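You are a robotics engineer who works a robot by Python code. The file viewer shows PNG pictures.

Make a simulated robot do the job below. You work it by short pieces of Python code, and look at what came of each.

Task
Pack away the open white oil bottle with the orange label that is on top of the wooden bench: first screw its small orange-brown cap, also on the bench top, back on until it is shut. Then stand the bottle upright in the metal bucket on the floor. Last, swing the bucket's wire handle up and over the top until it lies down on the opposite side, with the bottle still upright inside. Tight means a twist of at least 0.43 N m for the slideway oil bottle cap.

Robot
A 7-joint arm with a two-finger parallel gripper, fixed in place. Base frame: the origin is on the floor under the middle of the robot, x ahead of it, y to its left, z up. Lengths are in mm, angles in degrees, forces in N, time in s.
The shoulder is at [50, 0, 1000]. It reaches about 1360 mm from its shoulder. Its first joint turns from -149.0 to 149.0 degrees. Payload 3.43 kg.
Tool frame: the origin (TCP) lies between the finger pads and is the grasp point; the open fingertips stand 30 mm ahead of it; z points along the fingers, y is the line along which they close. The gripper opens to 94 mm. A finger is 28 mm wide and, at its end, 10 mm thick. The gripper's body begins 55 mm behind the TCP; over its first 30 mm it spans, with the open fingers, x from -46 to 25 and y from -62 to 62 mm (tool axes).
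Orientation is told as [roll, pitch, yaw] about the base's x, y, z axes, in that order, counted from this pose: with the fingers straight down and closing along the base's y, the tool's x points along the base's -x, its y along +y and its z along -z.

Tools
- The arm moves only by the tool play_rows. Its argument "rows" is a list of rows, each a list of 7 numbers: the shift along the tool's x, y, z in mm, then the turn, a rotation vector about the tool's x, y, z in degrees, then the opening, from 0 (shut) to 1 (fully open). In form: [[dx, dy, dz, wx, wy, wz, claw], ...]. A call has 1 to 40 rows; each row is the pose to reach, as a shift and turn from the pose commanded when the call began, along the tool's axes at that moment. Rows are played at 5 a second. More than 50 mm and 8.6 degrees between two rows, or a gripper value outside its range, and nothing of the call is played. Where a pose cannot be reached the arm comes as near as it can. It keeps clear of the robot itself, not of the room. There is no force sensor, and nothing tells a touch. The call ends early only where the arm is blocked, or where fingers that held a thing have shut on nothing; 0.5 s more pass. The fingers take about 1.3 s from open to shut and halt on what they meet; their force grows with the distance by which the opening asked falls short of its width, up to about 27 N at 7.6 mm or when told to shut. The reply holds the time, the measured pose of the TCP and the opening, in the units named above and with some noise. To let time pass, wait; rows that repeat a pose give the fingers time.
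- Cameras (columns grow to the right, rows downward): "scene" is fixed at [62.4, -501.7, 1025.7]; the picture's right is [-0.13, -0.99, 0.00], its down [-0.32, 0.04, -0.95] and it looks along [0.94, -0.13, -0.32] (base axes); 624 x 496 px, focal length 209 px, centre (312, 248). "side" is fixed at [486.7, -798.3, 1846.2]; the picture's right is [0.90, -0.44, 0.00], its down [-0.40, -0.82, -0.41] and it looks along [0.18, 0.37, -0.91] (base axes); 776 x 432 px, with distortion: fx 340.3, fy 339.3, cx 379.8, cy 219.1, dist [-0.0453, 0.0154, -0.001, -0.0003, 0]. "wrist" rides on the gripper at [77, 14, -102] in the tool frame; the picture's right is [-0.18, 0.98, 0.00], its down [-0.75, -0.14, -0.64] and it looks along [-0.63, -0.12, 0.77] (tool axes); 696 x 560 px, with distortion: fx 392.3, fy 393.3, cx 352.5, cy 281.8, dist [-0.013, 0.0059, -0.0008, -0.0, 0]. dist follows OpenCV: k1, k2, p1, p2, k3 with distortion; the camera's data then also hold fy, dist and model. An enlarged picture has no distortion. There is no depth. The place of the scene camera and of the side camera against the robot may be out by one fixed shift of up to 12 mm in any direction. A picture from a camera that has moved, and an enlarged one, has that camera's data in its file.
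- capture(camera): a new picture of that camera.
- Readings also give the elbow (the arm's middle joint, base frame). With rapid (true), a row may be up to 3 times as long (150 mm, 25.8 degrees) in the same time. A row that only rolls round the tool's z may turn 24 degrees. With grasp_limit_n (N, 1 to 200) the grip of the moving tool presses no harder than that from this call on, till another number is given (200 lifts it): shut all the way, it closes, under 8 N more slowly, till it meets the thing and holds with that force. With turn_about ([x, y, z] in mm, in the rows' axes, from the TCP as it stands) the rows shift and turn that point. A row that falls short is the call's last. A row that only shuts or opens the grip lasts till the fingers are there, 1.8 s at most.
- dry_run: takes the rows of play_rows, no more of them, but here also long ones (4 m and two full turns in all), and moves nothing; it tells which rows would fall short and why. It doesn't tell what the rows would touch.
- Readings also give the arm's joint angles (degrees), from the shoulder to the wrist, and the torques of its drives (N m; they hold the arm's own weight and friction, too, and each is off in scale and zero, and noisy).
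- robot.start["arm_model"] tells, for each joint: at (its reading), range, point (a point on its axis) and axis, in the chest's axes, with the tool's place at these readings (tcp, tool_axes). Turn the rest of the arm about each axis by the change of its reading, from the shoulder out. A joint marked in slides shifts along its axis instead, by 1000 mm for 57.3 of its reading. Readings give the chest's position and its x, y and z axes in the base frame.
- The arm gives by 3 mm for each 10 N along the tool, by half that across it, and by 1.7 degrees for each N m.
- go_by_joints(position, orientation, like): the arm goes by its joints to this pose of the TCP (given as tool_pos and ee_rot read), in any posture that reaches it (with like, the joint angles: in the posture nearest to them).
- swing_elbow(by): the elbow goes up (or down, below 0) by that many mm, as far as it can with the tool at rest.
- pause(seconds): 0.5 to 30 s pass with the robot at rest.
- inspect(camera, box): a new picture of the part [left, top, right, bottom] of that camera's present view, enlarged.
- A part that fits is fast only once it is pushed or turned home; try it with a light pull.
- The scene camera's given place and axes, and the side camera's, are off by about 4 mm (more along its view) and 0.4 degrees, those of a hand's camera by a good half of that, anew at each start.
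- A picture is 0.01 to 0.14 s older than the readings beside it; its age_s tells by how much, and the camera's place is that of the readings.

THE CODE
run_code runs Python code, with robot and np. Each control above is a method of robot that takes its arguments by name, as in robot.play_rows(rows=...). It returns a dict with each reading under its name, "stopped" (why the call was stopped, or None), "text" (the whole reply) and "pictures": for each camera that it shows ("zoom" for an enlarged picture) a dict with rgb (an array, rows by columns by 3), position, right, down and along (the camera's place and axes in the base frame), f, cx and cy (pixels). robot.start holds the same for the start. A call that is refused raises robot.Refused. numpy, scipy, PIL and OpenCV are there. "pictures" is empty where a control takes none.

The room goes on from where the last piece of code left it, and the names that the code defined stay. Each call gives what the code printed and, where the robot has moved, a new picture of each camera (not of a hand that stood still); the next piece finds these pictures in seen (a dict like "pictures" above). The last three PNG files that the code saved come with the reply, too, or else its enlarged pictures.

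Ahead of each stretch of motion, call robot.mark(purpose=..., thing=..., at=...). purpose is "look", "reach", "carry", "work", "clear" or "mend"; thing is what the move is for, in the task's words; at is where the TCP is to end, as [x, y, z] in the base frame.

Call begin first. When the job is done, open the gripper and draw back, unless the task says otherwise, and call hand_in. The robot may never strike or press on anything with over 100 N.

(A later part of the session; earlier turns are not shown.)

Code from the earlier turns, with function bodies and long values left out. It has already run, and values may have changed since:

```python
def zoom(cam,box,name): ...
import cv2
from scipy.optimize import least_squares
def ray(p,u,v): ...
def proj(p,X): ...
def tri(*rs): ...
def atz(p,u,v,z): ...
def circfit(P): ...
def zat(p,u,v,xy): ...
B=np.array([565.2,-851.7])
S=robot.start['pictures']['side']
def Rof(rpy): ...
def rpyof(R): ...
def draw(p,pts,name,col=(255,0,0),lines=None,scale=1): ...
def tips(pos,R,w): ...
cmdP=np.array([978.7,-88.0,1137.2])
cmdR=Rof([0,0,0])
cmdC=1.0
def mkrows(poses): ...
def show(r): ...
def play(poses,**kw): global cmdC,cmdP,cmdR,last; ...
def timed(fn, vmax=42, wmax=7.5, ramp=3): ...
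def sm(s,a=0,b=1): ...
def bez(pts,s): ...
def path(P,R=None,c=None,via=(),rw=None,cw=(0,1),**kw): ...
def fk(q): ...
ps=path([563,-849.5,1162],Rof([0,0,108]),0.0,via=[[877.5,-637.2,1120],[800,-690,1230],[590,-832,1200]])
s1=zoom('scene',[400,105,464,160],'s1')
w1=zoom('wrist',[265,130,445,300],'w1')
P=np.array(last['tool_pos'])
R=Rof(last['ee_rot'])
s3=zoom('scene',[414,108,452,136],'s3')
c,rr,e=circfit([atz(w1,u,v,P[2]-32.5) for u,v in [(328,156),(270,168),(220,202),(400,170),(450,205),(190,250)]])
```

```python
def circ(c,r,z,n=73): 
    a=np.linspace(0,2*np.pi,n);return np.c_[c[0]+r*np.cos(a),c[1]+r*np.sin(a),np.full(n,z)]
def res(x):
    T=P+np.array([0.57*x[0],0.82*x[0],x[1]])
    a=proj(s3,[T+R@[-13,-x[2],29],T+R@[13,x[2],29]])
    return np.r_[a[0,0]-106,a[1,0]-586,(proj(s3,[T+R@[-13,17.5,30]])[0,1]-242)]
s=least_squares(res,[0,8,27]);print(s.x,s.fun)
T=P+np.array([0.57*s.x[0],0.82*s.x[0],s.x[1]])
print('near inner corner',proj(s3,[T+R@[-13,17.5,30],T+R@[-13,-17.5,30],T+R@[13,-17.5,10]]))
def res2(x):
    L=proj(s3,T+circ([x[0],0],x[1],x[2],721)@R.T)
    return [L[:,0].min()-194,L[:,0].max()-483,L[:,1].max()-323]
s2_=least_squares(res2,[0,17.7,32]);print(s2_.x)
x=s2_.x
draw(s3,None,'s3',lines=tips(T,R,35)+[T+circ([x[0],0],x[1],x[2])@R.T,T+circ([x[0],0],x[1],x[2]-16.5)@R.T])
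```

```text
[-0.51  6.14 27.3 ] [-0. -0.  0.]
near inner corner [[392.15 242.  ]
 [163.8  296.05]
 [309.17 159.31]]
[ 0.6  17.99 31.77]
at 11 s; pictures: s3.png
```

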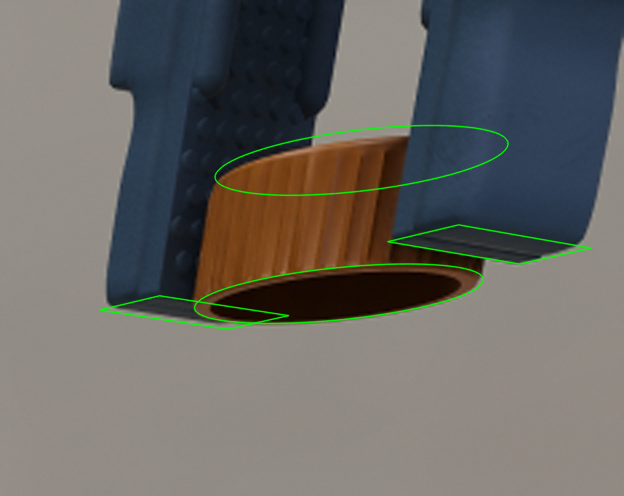

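```python
robot.mark(purpose='carry',thing='orange-brown cap',at=[563.8,-847,1118])
r=play(path([563.8,-847.0,1131.5],via=[[563.8,-847,1150]],vmax=16,ramp=2))
s3=zoom('scene',[410,126,450,158],'s3')
w2=zoom('wrist',[290,140,410,240],'w2')
```

```text
t 11.8 stopped None pos [564.9, -846.7, 1131.3] rot [0.0, -0.2, 107.9] w 34.3
   q [58.7, 108.5, 15.6, 15.6, 0.1, -108.6, -166.5] tau [-0.22, 33.27, 12.99, 9.95, 0.01, 0.28, -0.24]
   cmd [ 563.8 -847.  1131.5] [  0.   0. 108.]
s3 (496, 624, 3) {'position': array([  62.4, -501.7, 1025.7]), 'right': array([-0.13, -0.99,  0.  ]), 'down': array([-0.32,  0.04, -0.95]), 'along': array([ 0.94, -0.13, -0.32]), 'f': 3241.2, 'cx': -1517.0, 'cy': 1891.0, 'age_s': 0.073}
w2 (562, 696, 3) {'position': array([ 574.5, -923.7, 1231.7]), 'right': array([-0.99, -0.13,  0.  ]), 'down': array([-0.1 ,  0.76,  0.64]), 'along': array([-0.08,  0.64, -0.77]), 'f': 2206.8, 'cx': 361.9, 'cy': 796.2, 'age_s': 0.023}
at 12 s; pictures: scene, wrist, side, s3.png, w2.png
```

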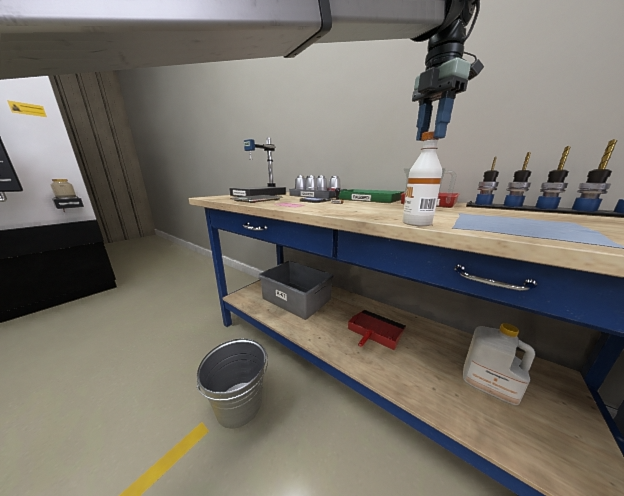

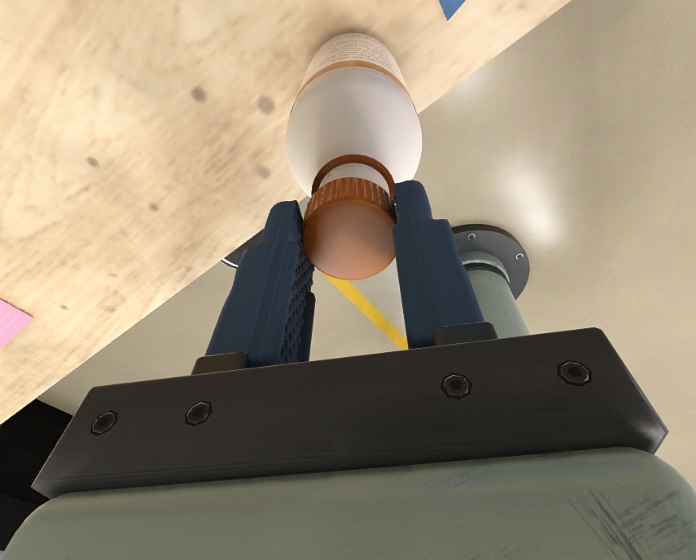

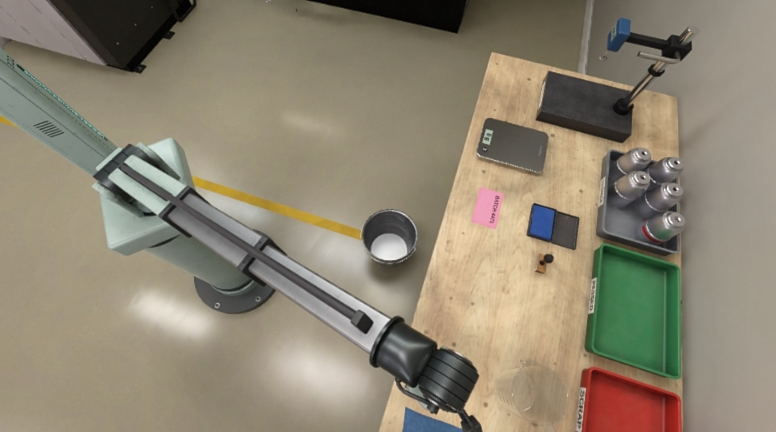

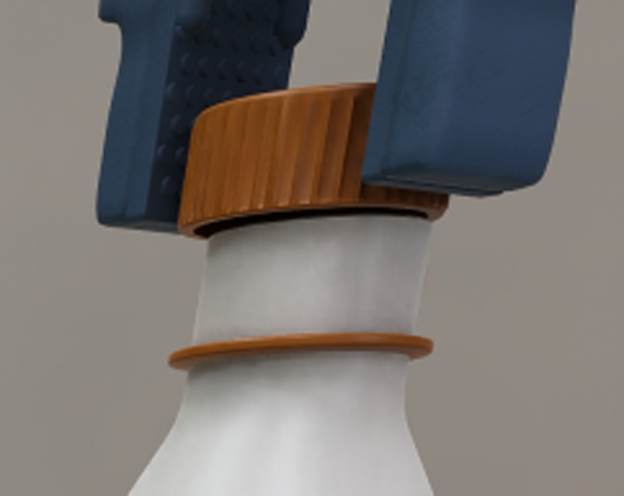

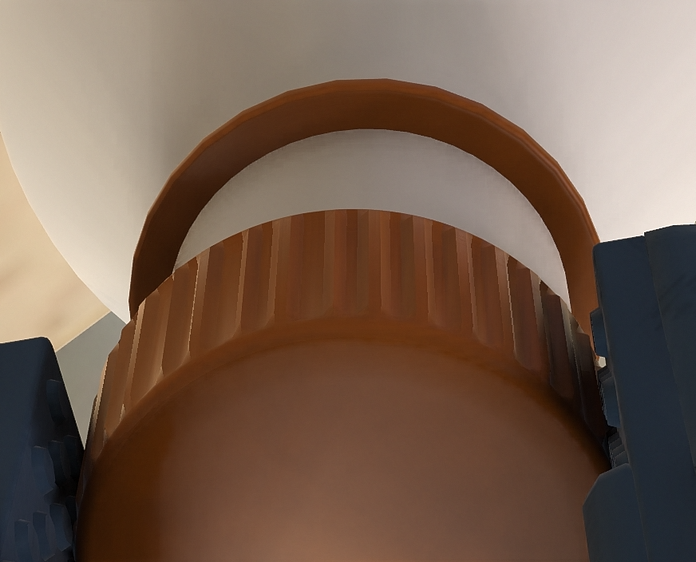

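```python
P=np.array(last['tool_pos']);R=Rof(last['ee_rot'])
c1,rr,e=circfit([atz(w2,u,v,P[2]-31.8) for u,v in [(350,209),(250,228),(172,274),(450,226),(535,272),(110,352)]]);print(c1,rr,e)
c2,rr,e=circfit([atz(w2,u,v,P[2]-31.8-16.3) for u,v in [(365,129),(270,153),(200,217),(470,156),(540,221)]]);print(c2,rr,e,c2-c1)
B0=np.array([562.7,-847.3])
r=play([(np.r_[B0,z],cmdR,0.0) for z in (1131,1129,1125,1121,1118.5,1117.5)])
s3=zoom('scene',[410,126,450,158],'s3')
w2=zoom('wrist',[290,140,410,240],'w2')
```

```text
[ 564.74 -843.98] 18.17912956759459 0.033293400710484304
[ 564.01 -846.12] 14.50487475426922 0.03520539114896208 [-0.73 -2.14]
t 13.2 stopped None pos [562.2, -845.7, 1120.6] rot [0.0, -0.1, 107.9] w 34.3
   q [58.8, 107.9, 15.5, 15.5, 0.1, -108.0, -166.6] tau [-0.87, 29.04, 11.36, 8.95, 0.17, 0.26, -0.21]
   cmd [ 562.7 -847.3 1117.5] [  0.   0. 108.]
s3 (496, 624, 3) {'position': array([  62.4, -501.7, 1025.7]), 'right': array([-0.13, -0.99,  0.  ]), 'down': array([-0.32,  0.04, -0.95]), 'along': array([ 0.94, -0.13, -0.32]), 'f': 3241.2, 'cx': -1517.0, 'cy': 1891.0, 'age_s': 0.074}
w2 (562, 696, 3) {'position': array([ 573.4, -923.7, 1221. ]), 'right': array([-0.99, -0.13, -0.  ]), 'down': array([-0.1 ,  0.76,  0.64]), 'along': array([-0.08,  0.64, -0.77]), 'f': 2206.8, 'cx': 361.9, 'cy': 796.2, 'age_s': 0.024}
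at 13 s; pictures: scene, wrist, side, s3.png, w2.png
```

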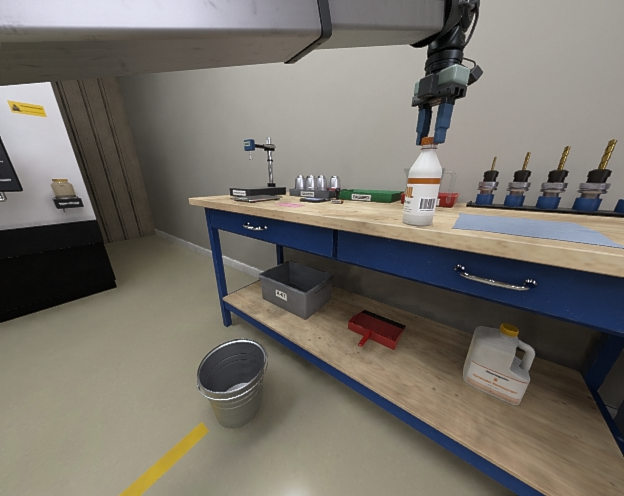

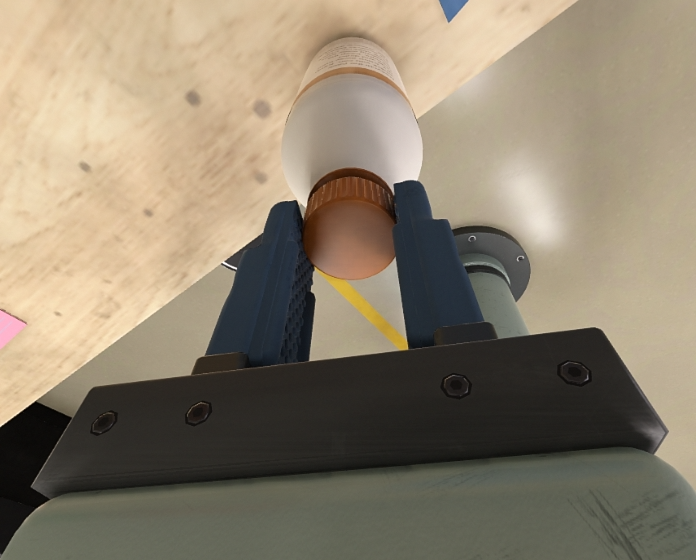

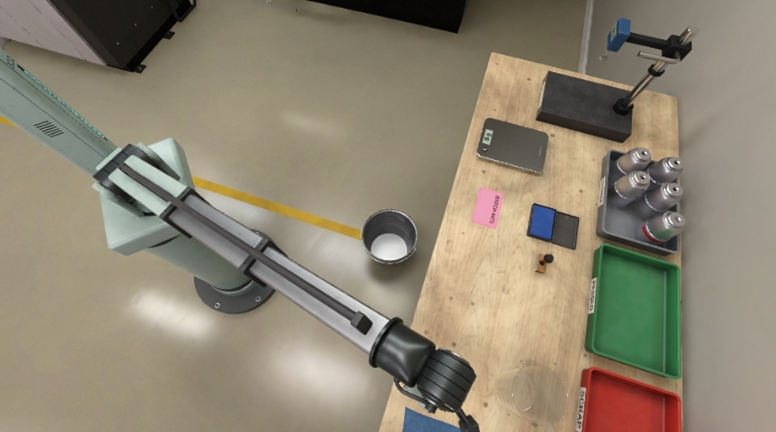

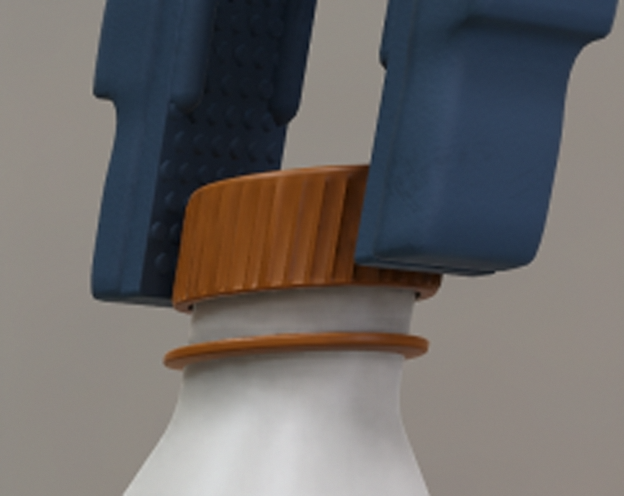

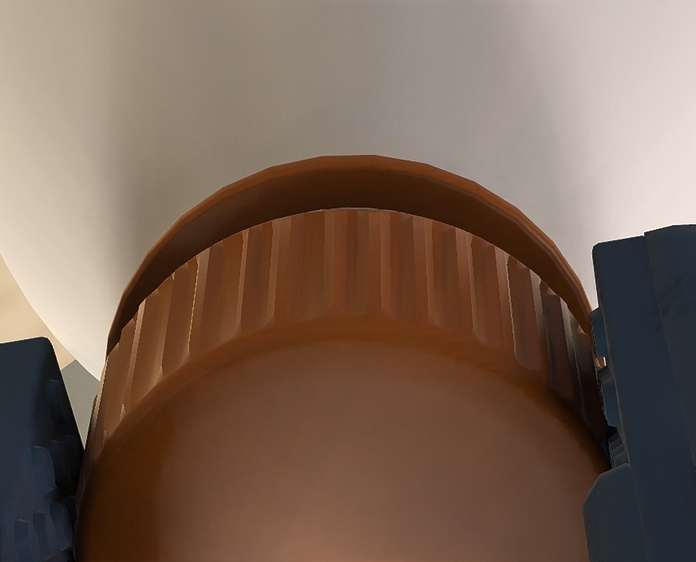

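```python
b0=zoom('scene',[385,130,465,235],'b0')
yaw=108.
def twist(deg,z,xy=None,step=15):
    global yaw
    n=int(np.ceil(abs(deg)/step));P0=cmdP.copy();P1=np.r_[P0[:2] if xy is None else xy,z]
    r=play([(P0+(P1-P0)*(i+1)/n,Rof([0,0,yaw-deg*(i+1)/n]),cmdC) for i in range(n)])
    yaw-=deg;return r
robot.mark(purpose='work',thing='orange-brown cap',at=[562.7,-848,1114])
try: r=twist(165,1115.5,[562.7,-848])
except robot.Refused as e:
    print(e);r=twist(165,1115.5,[562.7,-848],8.3)
s3=zoom('scene',[410,126,450,158],'s3')
b1=zoom('scene',[385,130,465,235],'b1')
```

```text
b0 (496, 624, 3) {'position': array([  62.4, -501.7, 1025.7]), 'right': array([-0.13, -0.99,  0.  ]), 'down': array([-0.32,  0.04, -0.95]), 'along': array([ 0.94, -0.13, -0.32]), 'f': 987.8, 'cx': -221.8, 'cy': 557.4, 'age_s': 0.074}
t 15.8 stopped None pos [564.0, -846.9, 1119.4] rot [0.0, -0.3, -56.9] w 34.3
   q [58.8, 107.8, 15.5, 15.5, 0.0, -107.6, -2.0] tau [-1.06, 27.44, 10.39, 7.38, 0.15, -0.05, -0.08]
   cmd [ 562.7 -848.  1115.5] [  0.   0. -57.]
s3 (496, 624, 3) {'position': array([  62.4, -501.7, 1025.7]), 'right': array([-0.13, -0.99,  0.  ]), 'down': array([-0.32,  0.04, -0.95]), 'along': array([ 0.94, -0.13, -0.32]), 'f': 3241.2, 'cx': -1517.0, 'cy': 1891.0, 'age_s': 0.077}
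b1 (496, 624, 3) {'position': array([  62.4, -501.7, 1025.7]), 'right': array([-0.13, -0.99,  0.  ]), 'down': array([-0.32,  0.04, -0.95]), 'along': array([ 0.94, -0.13, -0.32]), 'f': 987.8, 'cx': -221.8, 'cy': 557.4, 'age_s': 0.077}
at 16 s; pictures: scene, wrist, side, b0.png, s3.png, b1.png
```

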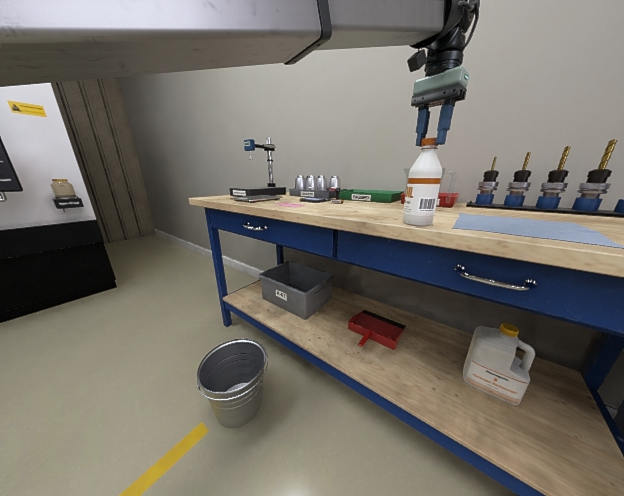

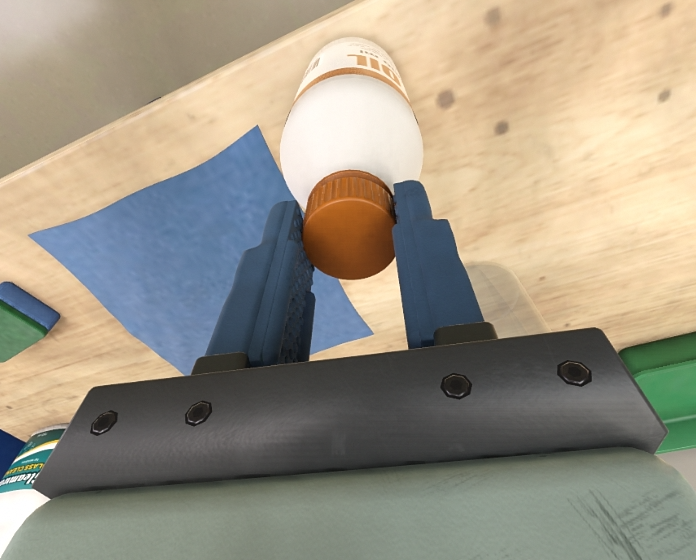

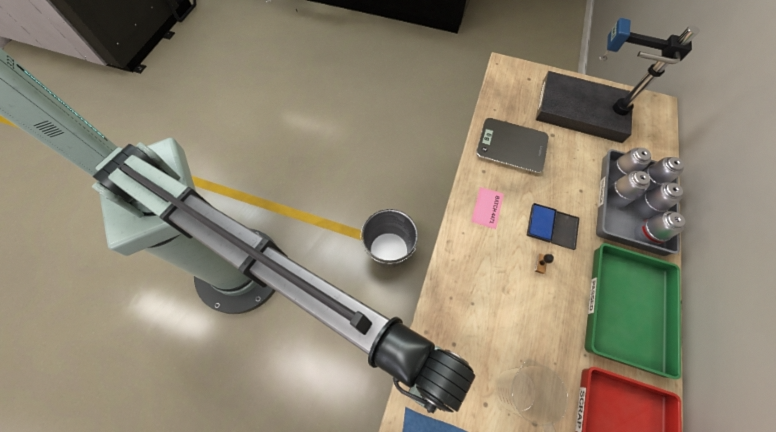

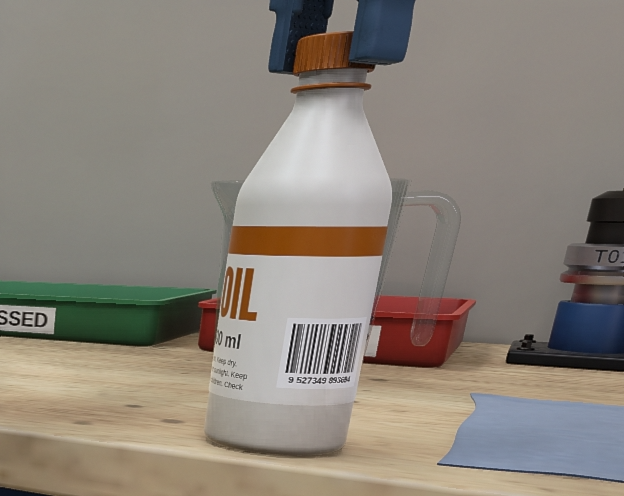

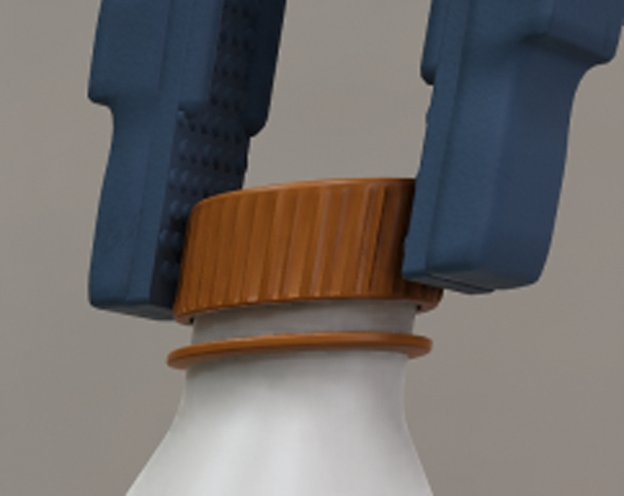

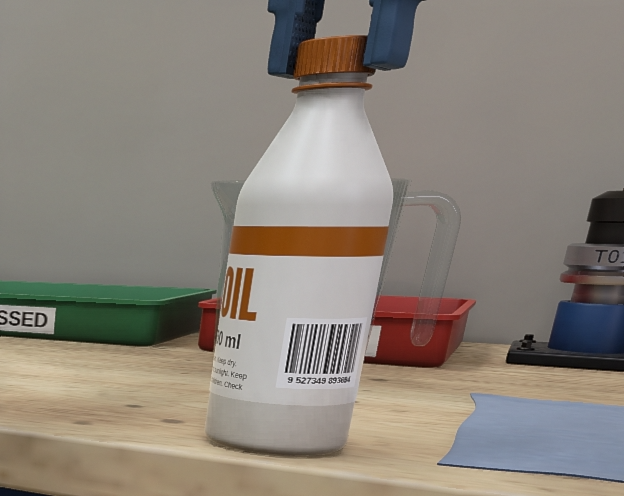

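```python
r=twist(120,1113.5)
s3=zoom('scene',[410,126,450,158],'s3')
b1=zoom('scene',[385,130,465,235],'b1')
```

```text
t 17.8 stopped None pos [563.9, -846.2, 1117.8] rot [0.3, -0.3, -176.8] w 34.3
   q [58.7, 107.8, 15.5, 15.5, -0.3, -107.7, 118.0] tau [-1.78, 23.3, 10.46, 7.09, 0.21, 0.52, -0.02]
   cmd [ 562.7 -848.  1113.5] [   0.    0. -177.]
s3 (496, 624, 3) {'position': array([  62.4, -501.7, 1025.7]), 'right': array([-0.13, -0.99,  0.  ]), 'down': array([-0.32,  0.04, -0.95]), 'along': array([ 0.94, -0.13, -0.32]), 'f': 3241.2, 'cx': -1517.0, 'cy': 1891.0, 'age_s': 0.079}
b1 (496, 624, 3) {'position': array([  62.4, -501.7, 1025.7]), 'right': array([-0.13, -0.99,  0.  ]), 'down': array([-0.32,  0.04, -0.95]), 'along': array([ 0.94, -0.13, -0.32]), 'f': 987.8, 'cx': -221.8, 'cy': 557.4, 'age_s': 0.079}
at 18 s; pictures: scene, wrist, side, s3.png, b1.png
```

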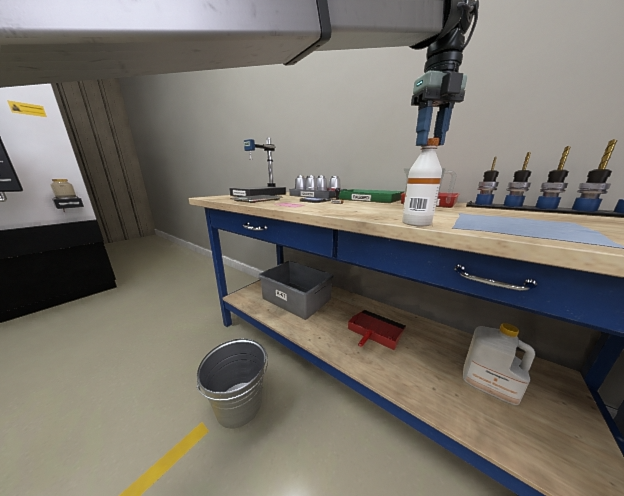

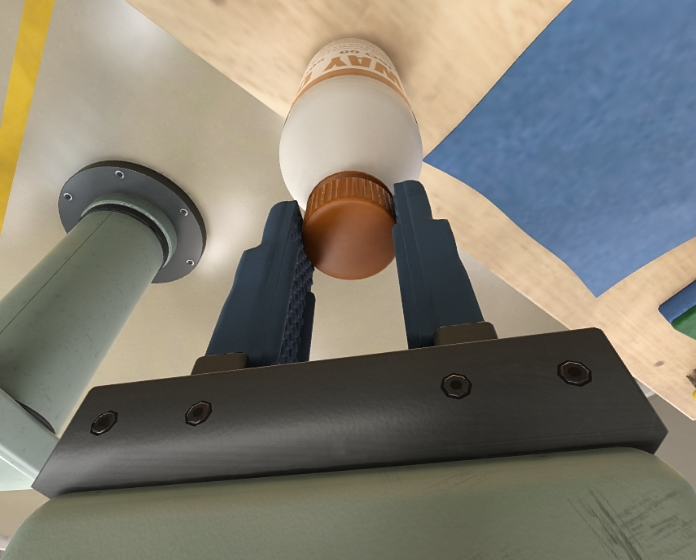

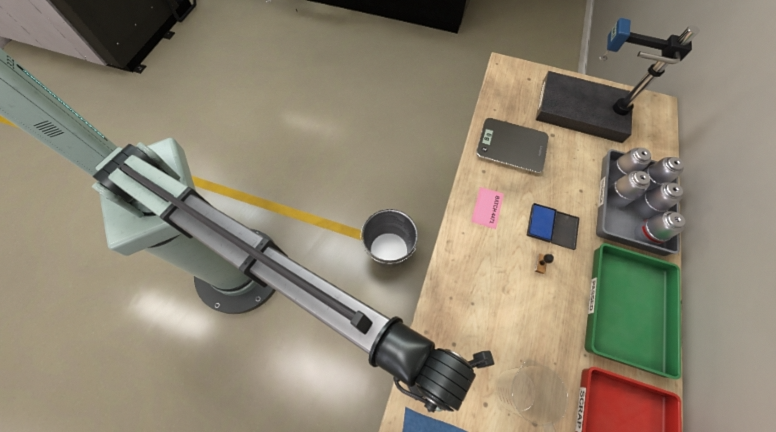

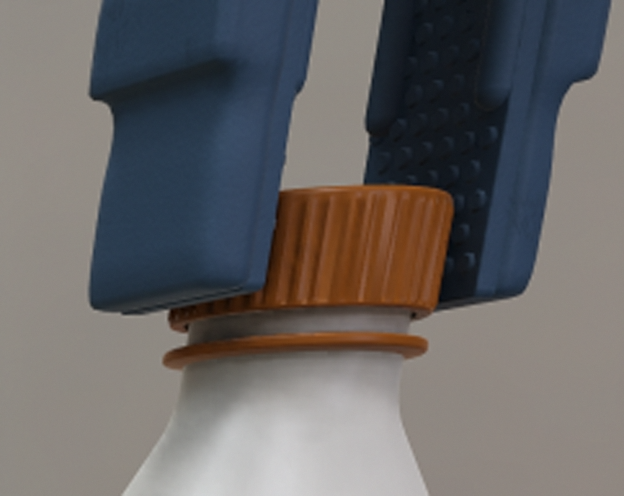

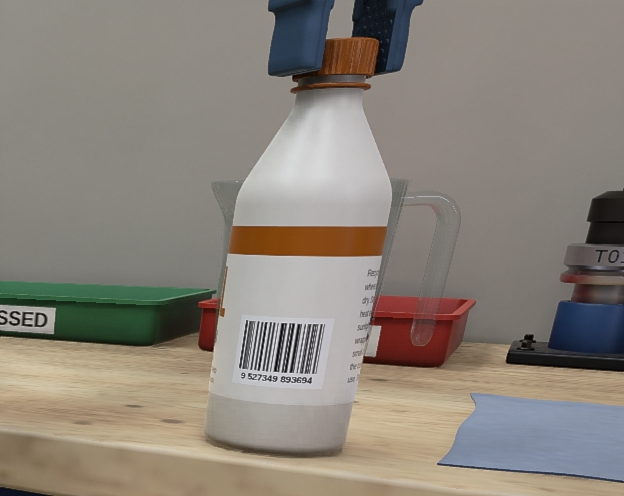

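```python
print(robot.capture(camera='wrist')['text'])
def sense(n=3):
    rs=[last]+[robot.pause(seconds=0.5) for i in range(n)]
    for k in ('tool_pos','ee_rot','joint torques'):
        A=np.array([r[k] for r in rs]);print(k,A.mean(0),'sd',A.std(0))
    print('tau7',[r['joint torques'][6] for r in rs],'q7',[r['joint angles'][6] for r in rs],'yaw',[r['ee_rot'][2] for r in rs])
    return rs
rs=sense(2)
wa=zoom('wrist',[290,160,410,290],'wa')
r=play([(np.r_[563.0,-848.3,z],cmdR,0.0) for z in (1112,1110,1108)])
rs=sense(1)
s3=zoom('scene',[410,126,450,158],'s3')
wb=zoom('wrist',[290,160,410,290],'wb')
```

```text
taken
tool_pos [ 563.97 -846.2  1117.8 ] sd [0.05 0.   0.  ]
ee_rot [   0.3    -0.3  -176.87] sd [0.   0.   0.05]
joint torques [-1.68 23.64 10.5   7.32  0.26  0.48 -0.04] sd [0.28 0.31 0.06 0.58 0.04 0.04 0.06]
tau7 [-0.02, 0.01, -0.12] q7 [118.0, 118.1, 118.1] yaw [-176.8, -176.9, -176.9]
wa (562, 696, 3) {'position': array([ 640.6, -855.6, 1218.2]), 'right': array([-0.13, -0.99,  0.  ]), 'down': array([-0.76,  0.1 ,  0.64]), 'along': array([-0.64,  0.08, -0.77]), 'f': 1699.1, 'cx': 358.7, 'cy': 526.5, 'age_s': 0.017}
t 19.6 stopped None pos [564.0, -846.3, 1117.7] rot [0.1, -0.2, -177.1] w 34.3
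   q [58.8, 107.7, 15.5, 15.5, -0.2, -107.7, 118.2] tau [-0.63, 12.68, 8.51, 5.14, 0.05, 0.81, -0.06]
   cmd [ 563.  -848.3 1108. ] [   0.    0. -177.]
tool_pos [ 564.  -846.3 1117.7] sd [0. 0. 0.]
ee_rot [   0.1   -0.2 -177.1] sd [0. 0. 0.]
joint torques [-1.01 12.92  8.37  5.25  0.07  0.83 -0.12] sd [0.38 0.24 0.14 0.11 0.02 0.02 0.06]
tau7 [-0.06, -0.17] q7 [118.2, 118.2] yaw [-177.1, -177.1]
s3 (496, 624, 3) {'position': array([  62.4, -501.7, 1025.7]), 'right': array([-0.13, -0.99,  0.  ]), 'down': array([-0.32,  0.04, -0.95]), 'along': array([ 0.94, -0.13, -0.32]), 'f': 3241.2, 'cx': -1517.0, 'cy': 1891.0, 'age_s': 0.059}
wb (562, 696, 3) {'position': array([ 641.7, -856.6, 1217.9]), 'right': array([-0.13, -0.99,  0.  ]), 'down': array([-0.76,  0.1 ,  0.64]), 'along': array([-0.64,  0.08, -0.77]), 'f': 1699.1, 'cx': 358.7, 'cy': 526.5, 'age_s': 0.042}
at 20 s; pictures: scene, wrist, side, wa.png, s3.png, wb.png
```

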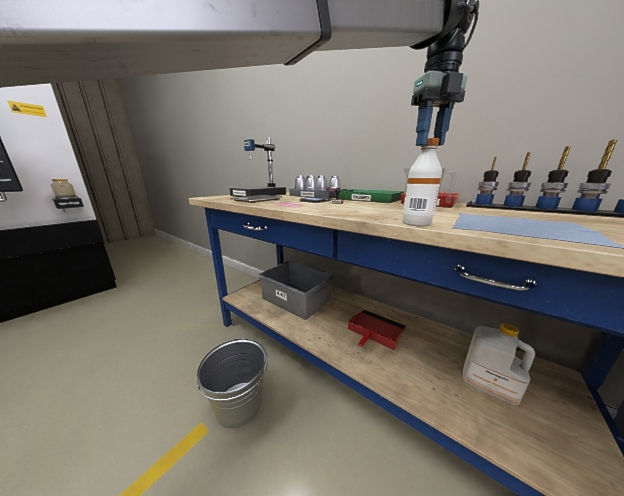

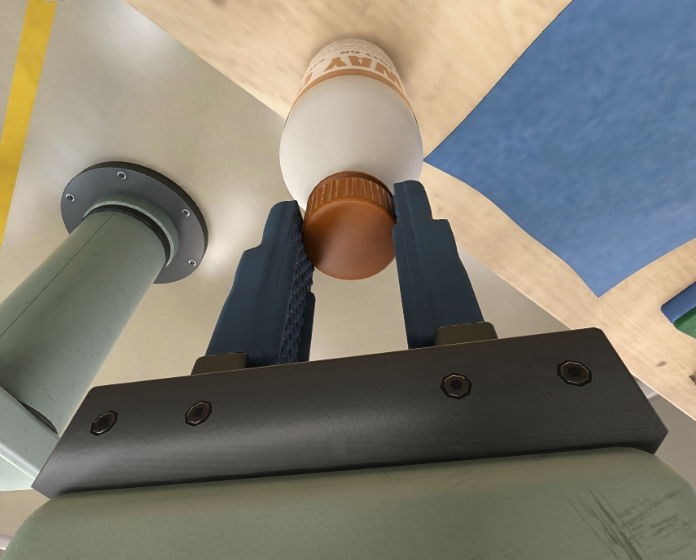

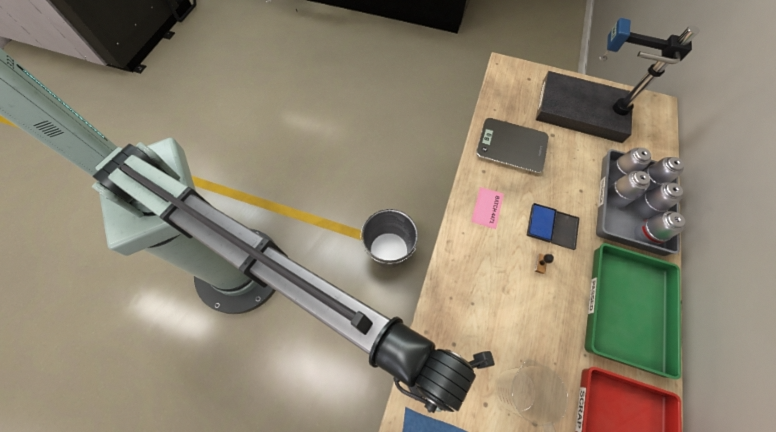

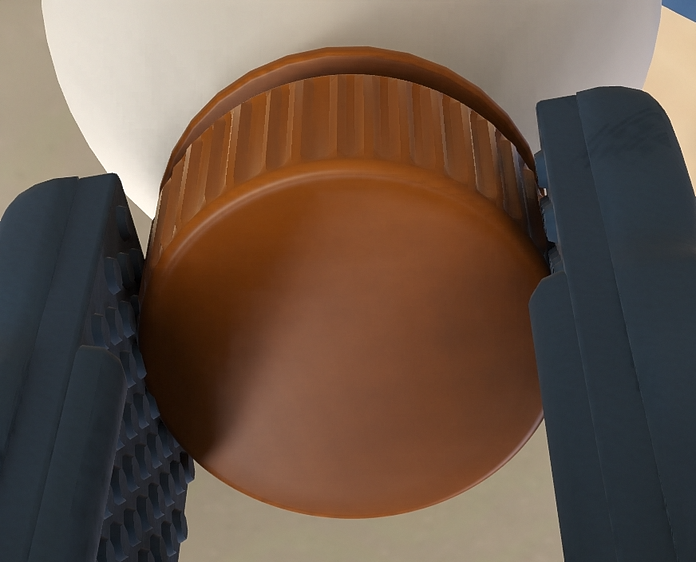

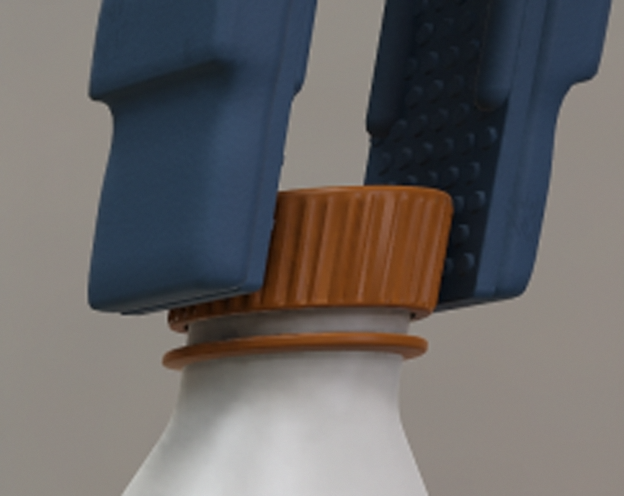

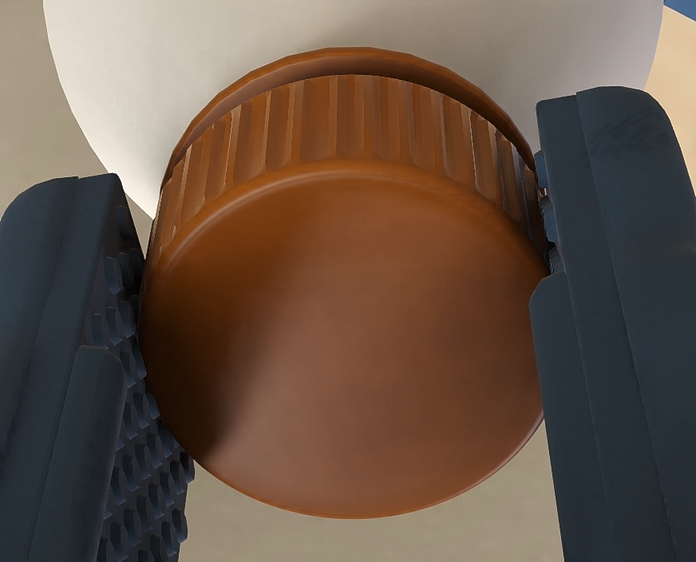

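```python
def slowtwist(angs,z=None):
    global yaw
    P0=cmdP.copy();P1=P0.copy()
    if z is not None:P1[2]=z
    r=play([(P0+(P1-P0)*min(1,(i+1)/3),Rof([0,0,yaw-a]),cmdC) for i,a in enumerate(angs)]);yaw-=angs[-1]
    print('lag',(r['ee_rot'][2]-yaw+180)%360-180+0.1);return r
def unwrap():
    p=robot.inspect(camera='scene',box=[398,176,448,216])['pictures']['zoom']
    a0=np.degrees(np.arctan2(-501.7+850.5,62.4-566));A=np.radians(a0+np.arange(-60,60,0.1));Z=np.arange(935,1000,0.5)
    pts=np.array([[566+36*np.cos(a),-850.5+36*np.sin(a),z] for z in Z for a in A])
    uv=proj(p,pts).reshape(len(Z),len(A),2).astype(np.float32)
    g=cv2.remap(cv2.cvtColor(p['rgb'],cv2.COLOR_RGB2GRAY),uv[...,0],uv[...,1],cv2.INTER_LINEAR).astype(np.float32)
    return g-cv2.GaussianBlur(g,(0,0),30)
def spin(u0,u1):
    m=cv2.matchTemplate(u1,u0[:,250:-100],cv2.TM_CCOEFF_NORMED)[0];return (250-m.argmax())*0.1,m.max()
u0=unwrap()
r=slowtwist([1.5,3.5,5.5,7,8,8.8,9.4,9.8,10])
u1=unwrap();print('bottle turned',spin(u0,u1))
wb=zoom('wrist',[290,160,410,290],'wb')
```

```text
t 22.0 stopped None pos [563.9, -846.1, 1117.7] rot [-0.2, 0.1, 173.4] w 34.3
   q [58.8, 107.7, 15.5, 15.5, 0.2, -108.0, 127.9] tau [-1.67, 12.06, 7.1, 3.66, 0.01, 0.86, 0.01]
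   cmd [ 563.  -848.3 1108. ] [  0.   0. 173.]
lag 0.49999999999997724
bottle turned (np.float64(9.5), np.float32(0.9438699))
wb (562, 696, 3) {'position': array([ 638.8, -869. , 1218. ]), 'right': array([-0.3 , -0.96, -0.01]), 'down': array([-0.73,  0.22,  0.64]), 'along': array([-0.61,  0.19, -0.77]), 'f': 1699.1, 'cx': 358.7, 'cy': 526.5, 'age_s': 0.034}
at 22 s; pictures: scene, wrist, side, wb.png
```

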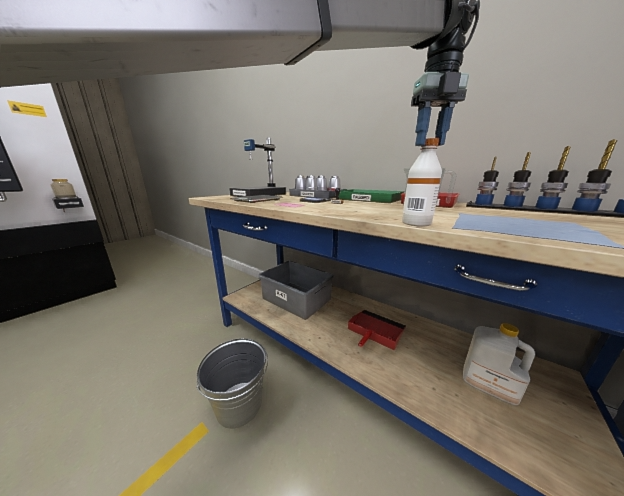

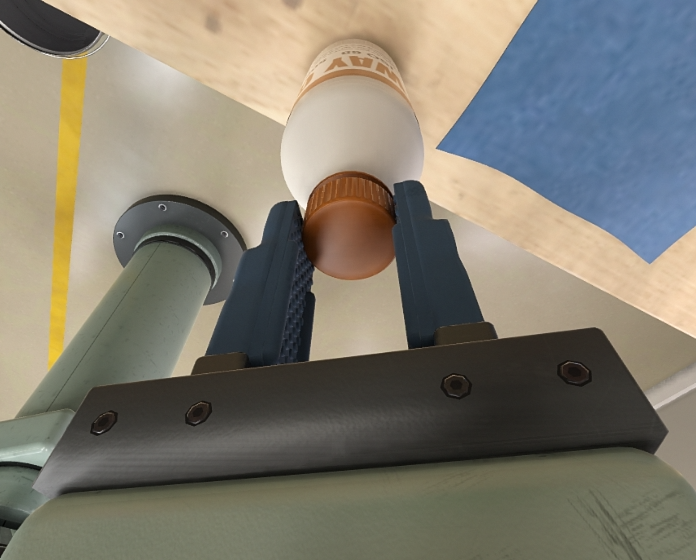

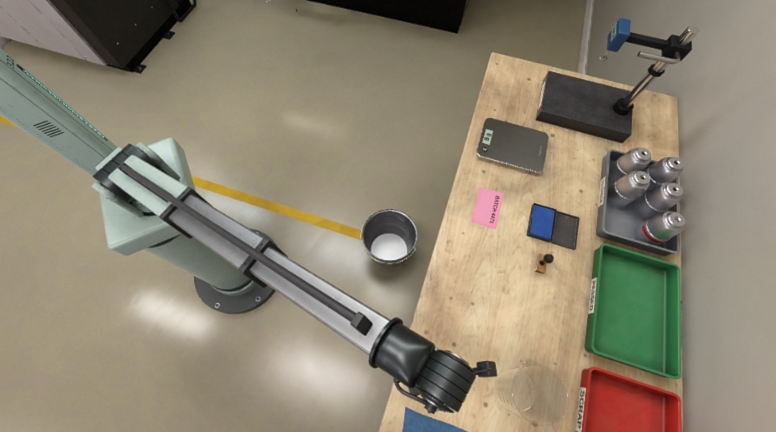

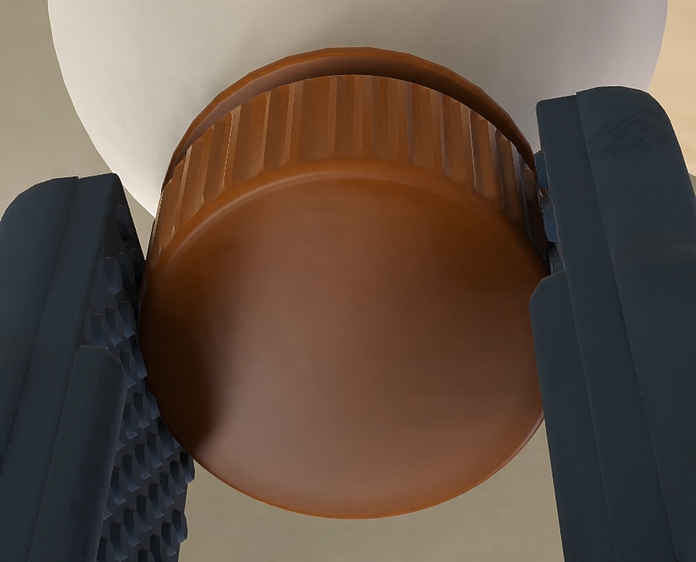

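```python
u0=unwrap()
r=slowtwist([0,0,0.5,2,3.5,4.6,5.3,5.8,6],z=1102)
u1=unwrap();print('bottle turned',spin(u0,u1))
wb=zoom('wrist',[290,160,410,290],'wb')
s3=zoom('scene',[410,126,450,158],'s3')
b1=zoom('scene',[385,130,465,235],'b1')
```

```text
t 23.9 stopped None pos [562.6, -847.1, 1116.4] rot [-0.3, 0.1, 167.5] w 34.3
   q [58.8, 107.7, 15.5, 15.5, 0.2, -107.9, 133.7] tau [0.25, 2.9, 4.01, 0.33, -0.1, 0.58, 0.17]
   cmd [ 563.  -848.3 1102. ] [  0.   0. 167.]
lag 0.6
bottle turned (np.float64(2.3000000000000003), np.float32(0.9859304))
wb (562, 696, 3) {'position': array([ 634.6, -876.7, 1217.5]), 'right': array([-0.39, -0.92, -0.  ]), 'down': array([-0.71,  0.3 ,  0.64]), 'along': array([-0.59,  0.26, -0.77]), 'f': 1699.1, 'cx': 358.7, 'cy': 526.5, 'age_s': 0.036}
s3 (496, 624, 3) {'position': array([  62.4, -501.7, 1025.7]), 'right': array([-0.13, -0.99,  0.  ]), 'down': array([-0.32,  0.04, -0.95]), 'along': array([ 0.94, -0.13, -0.32]), 'f': 3241.2, 'cx': -1517.0, 'cy': 1891.0, 'age_s': 0.12}
b1 (496, 624, 3) {'position': array([  62.4, -501.7, 1025.7]), 'right': array([-0.13, -0.99,  0.  ]), 'down': array([-0.32,  0.04, -0.95]), 'along': array([ 0.94, -0.13, -0.32]), 'f': 987.8, 'cx': -221.8, 'cy': 557.4, 'age_s': 0.12}
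at 24 s; pictures: scene, wrist, side, wb.png, s3.png, b1.png
```

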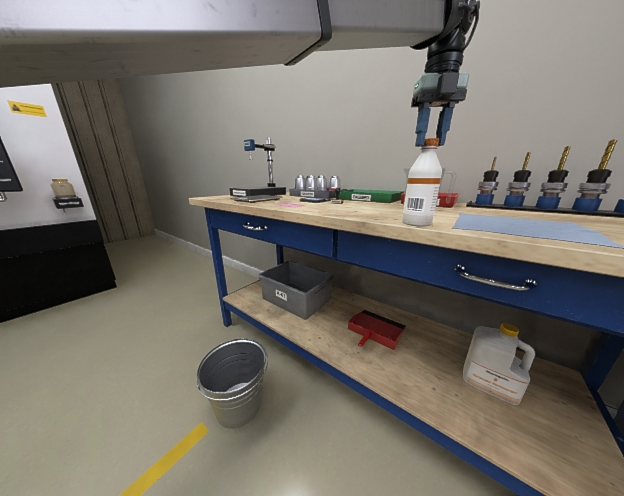

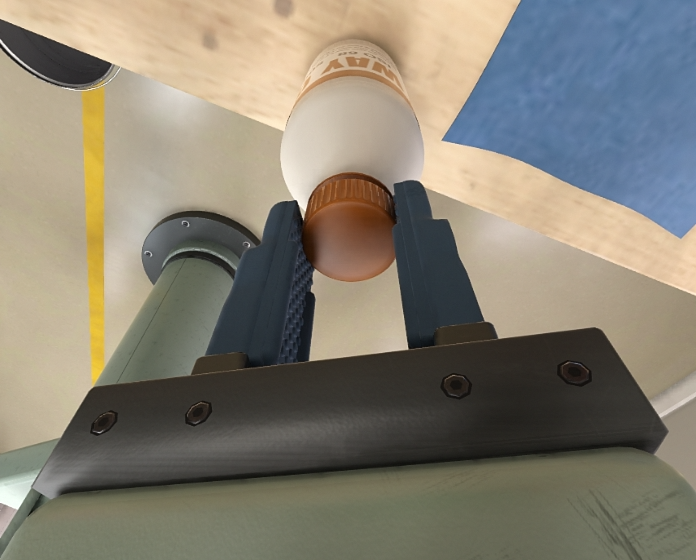

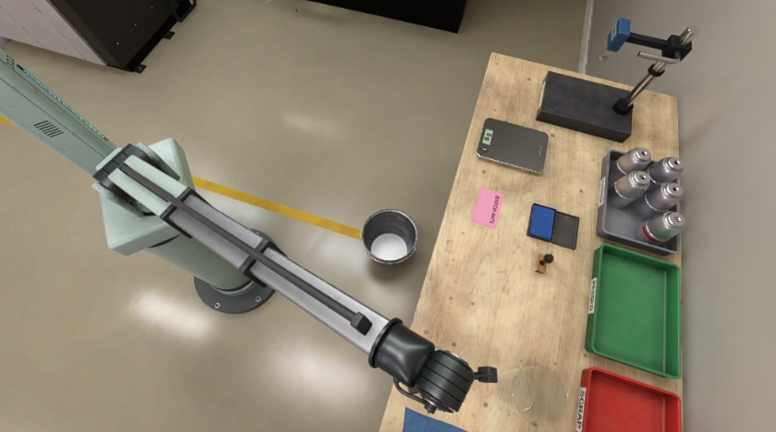

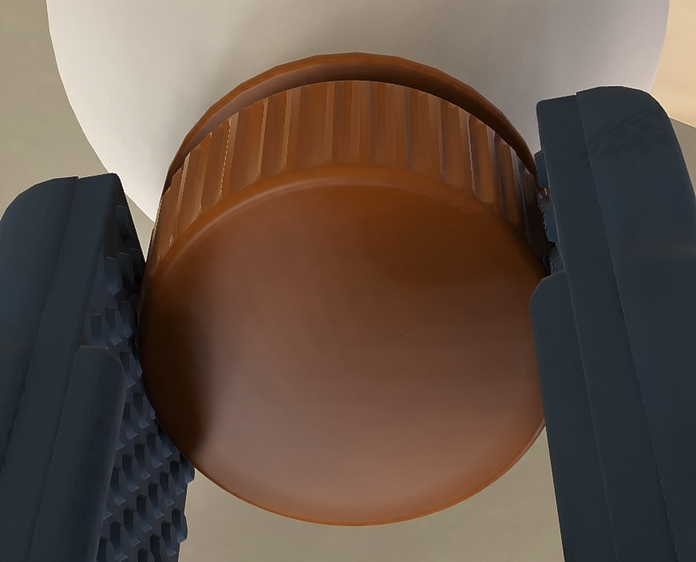

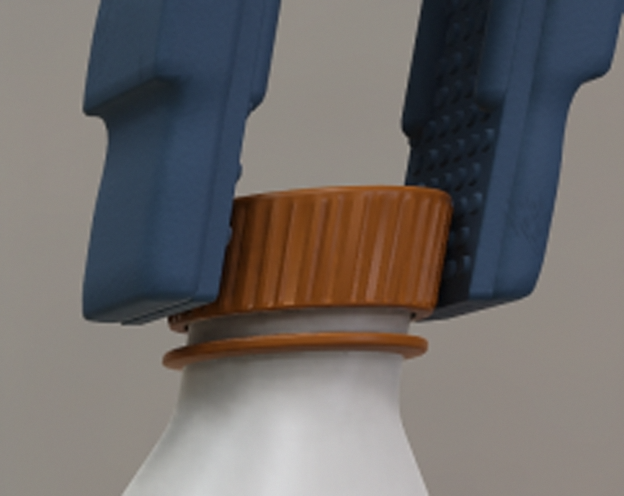

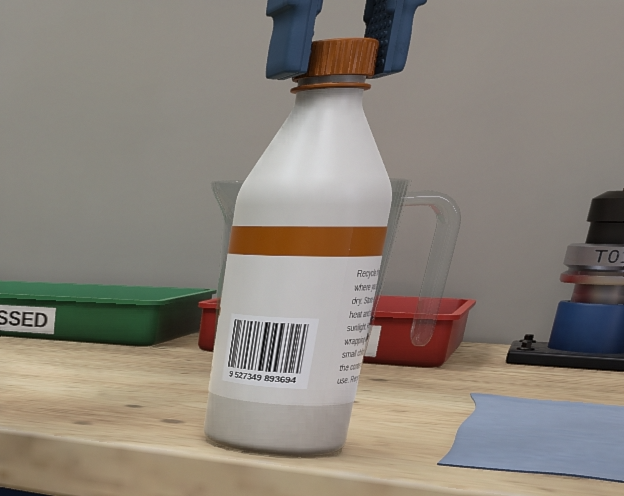

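```python
robot.mark(purpose='work',thing='orange-brown cap',at=[563,-848.3,1132])
u0=unwrap()
xy=[563.0,-848.3]
ps=[(np.r_[xy,z],cmdR,0.0) for z in (1107,1113,1116.5)]
ps+=[(np.r_[xy,1116.5],cmdR,0.45)]
ps+=[(np.r_[xy,z],cmdR,0.45) for z in (1121,1129,1135,1136.5)]
r=play(ps)
u1=unwrap();print('bottle turned',spin(u0,u1))
s3=zoom('scene',[410,122,450,154],'s3')
wb=zoom('wrist',[290,140,410,270],'wb')
```

```text
t 26.0 stopped None pos [562.9, -847.6, 1135.5] rot [-0.1, 0.1, 166.9] w 42.4
   q [58.9, 108.7, 15.6, 15.6, 0.1, -108.8, 134.3] tau [-0.79, 33.99, 13.33, 10.34, 0.06, 0.15, -0.22]
   cmd [ 563.  -848.3 1136.5] [  0.   0. 167.]
bottle turned (np.float64(0.9), np.float32(0.9808772))
s3 (496, 624, 3) {'position': array([  62.4, -501.7, 1025.7]), 'right': array([-0.13, -0.99,  0.  ]), 'down': array([-0.32,  0.04, -0.95]), 'along': array([ 0.94, -0.13, -0.32]), 'f': 3241.2, 'cx': -1517.0, 'cy': 1953.0, 'age_s': 0.089}
wb (562, 696, 3) {'position': array([ 633.9, -878.8, 1236.4]), 'right': array([-0.4 , -0.92, -0.  ]), 'down': array([-0.7 ,  0.31,  0.64]), 'along': array([-0.59,  0.26, -0.77]), 'f': 1698.0, 'cx': 358.7, 'cy': 612.7, 'age_s': 0.038}
at 26 s; pictures: scene, wrist, side, s3.png, wb.png
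```

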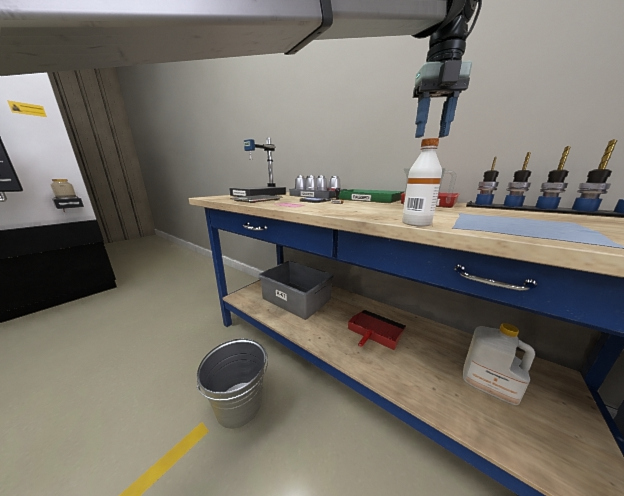

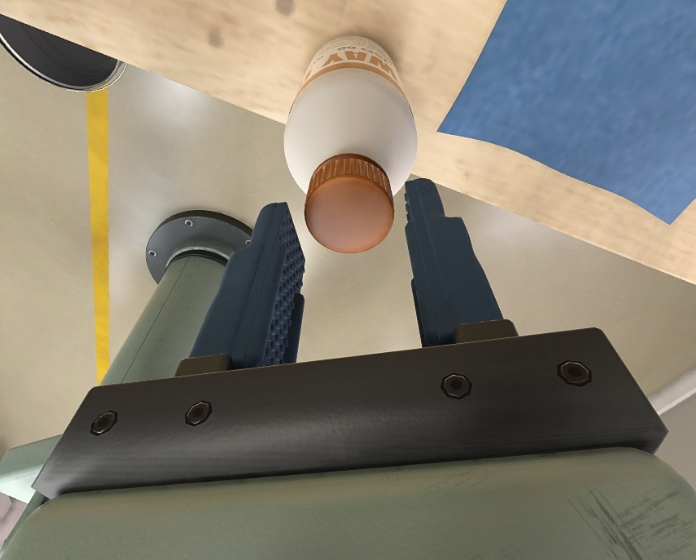

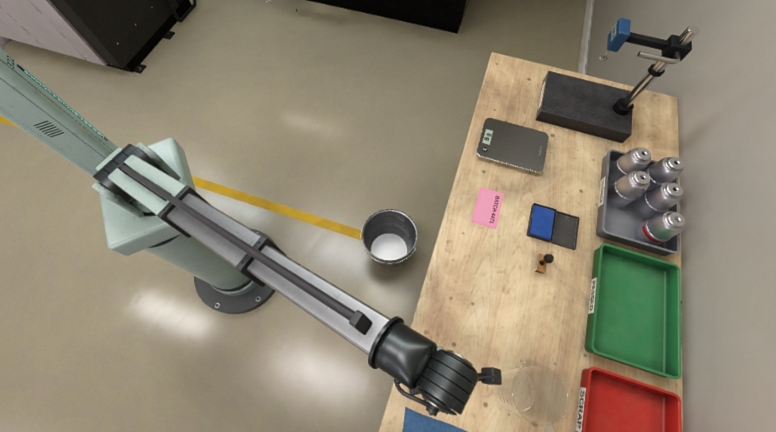

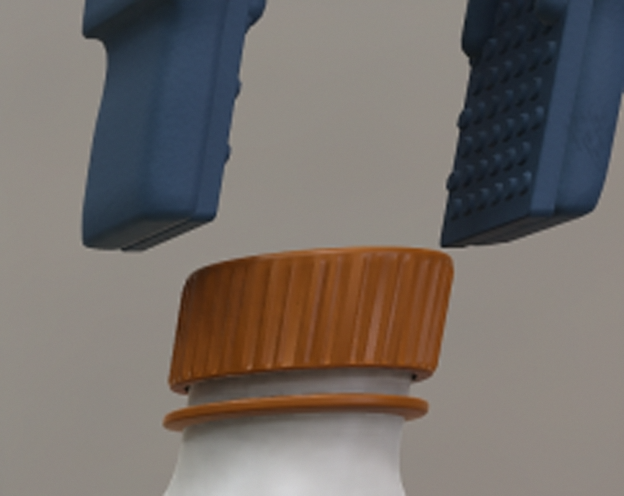

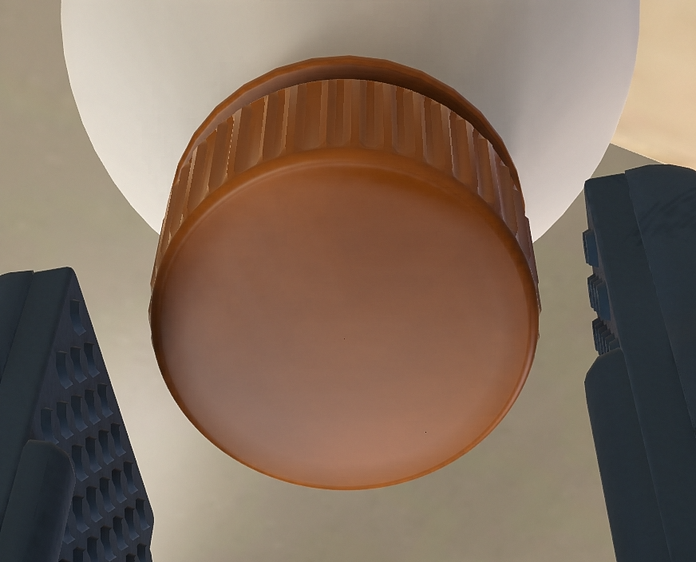

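```python
def unwrapcap():
    G=0
    for i in range(3):
        p=robot.inspect(camera='scene',box=[416,132,444,154])['pictures']['zoom']
        a0=np.degrees(np.arctan2(-501.7+850.2,62.4-566.2));A=np.radians(a0+np.arange(-60,60,0.1));Z=np.arange(1095,1105,0.25)
        pts=np.array([[566.2+17.7*np.cos(a),-850.2+17.7*np.sin(a),z] for z in Z for a in A])
        uv=proj(p,pts).reshape(len(Z),len(A),2).astype(np.float32)
        G=G+cv2.remap(p['rgb'][...,0].astype(np.float32),uv[...,0],uv[...,1],cv2.INTER_LINEAR)
    return G-cv2.GaussianBlur(G,(0,0),60)
def spinc(u0,u1,lo=-2,hi=12):
    m=cv2.matchTemplate(u1,u0[:,250:-100],cv2.TM_CCOEFF_NORMED)[0];a=(250-np.arange(len(m)))*0.1
    return [(round(a[i],1),round(float(m[i]),2)) for i in range(1,len(m)-1) if m[i]>m[i-1] and m[i]>m[i+1] and m[i]>0.3]
U0=unwrap();C0=unwrapcap()
ps=[(cmdP.copy(),cmdR,0.255)]+[(np.r_[xy,z],cmdR,0.255) for z in (1134,1131,1127,1122,1117,1113,1112)]
r=play(ps)
U1=unwrap();C1=unwrapcap();print('bottle',spin(U0,U1),'cap',spinc(C0,C1))
s3=zoom('scene',[410,122,450,154],'s3')
wb=zoom('wrist',[290,140,410,270],'wb')
```

```text
t 28.5 stopped None pos [562.6, -847.9, 1130.8] rot [0.2, 0.4, 166.8] w 24.2
   q [58.8, 108.4, 15.6, 15.6, 0.2, -108.1, 134.3] tau [-0.8, -6.36, -1.32, -4.97, 0.19, -0.04, -0.2]
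   cmd [ 563.  -848.3 1112. ] [  0.   0. 167.]
bottle (np.float64(0.0), np.float32(0.99771607)) cap [(np.float64(0.2), 0.92), (np.float64(-8.8), 0.36)]
s3 (496, 624, 3) {'position': array([  62.4, -501.7, 1025.7]), 'right': array([-0.13, -0.99,  0.  ]), 'down': array([-0.32,  0.04, -0.95]), 'along': array([ 0.94, -0.13, -0.32]), 'f': 3241.2, 'cx': -1517.0, 'cy': 1953.0, 'age_s': 0.058}
wb (562, 696, 3) {'position': array([ 634.7, -877.8, 1233.1]), 'right': array([-0.4 , -0.92,  0.  ]), 'down': array([-0.7 ,  0.31,  0.64]), 'along': array([-0.58,  0.26, -0.77]), 'f': 1698.0, 'cx': 358.7, 'cy': 612.7, 'age_s': 0.041}
at 29 s; pictures: scene, wrist, side, s3.png, wb.png
```

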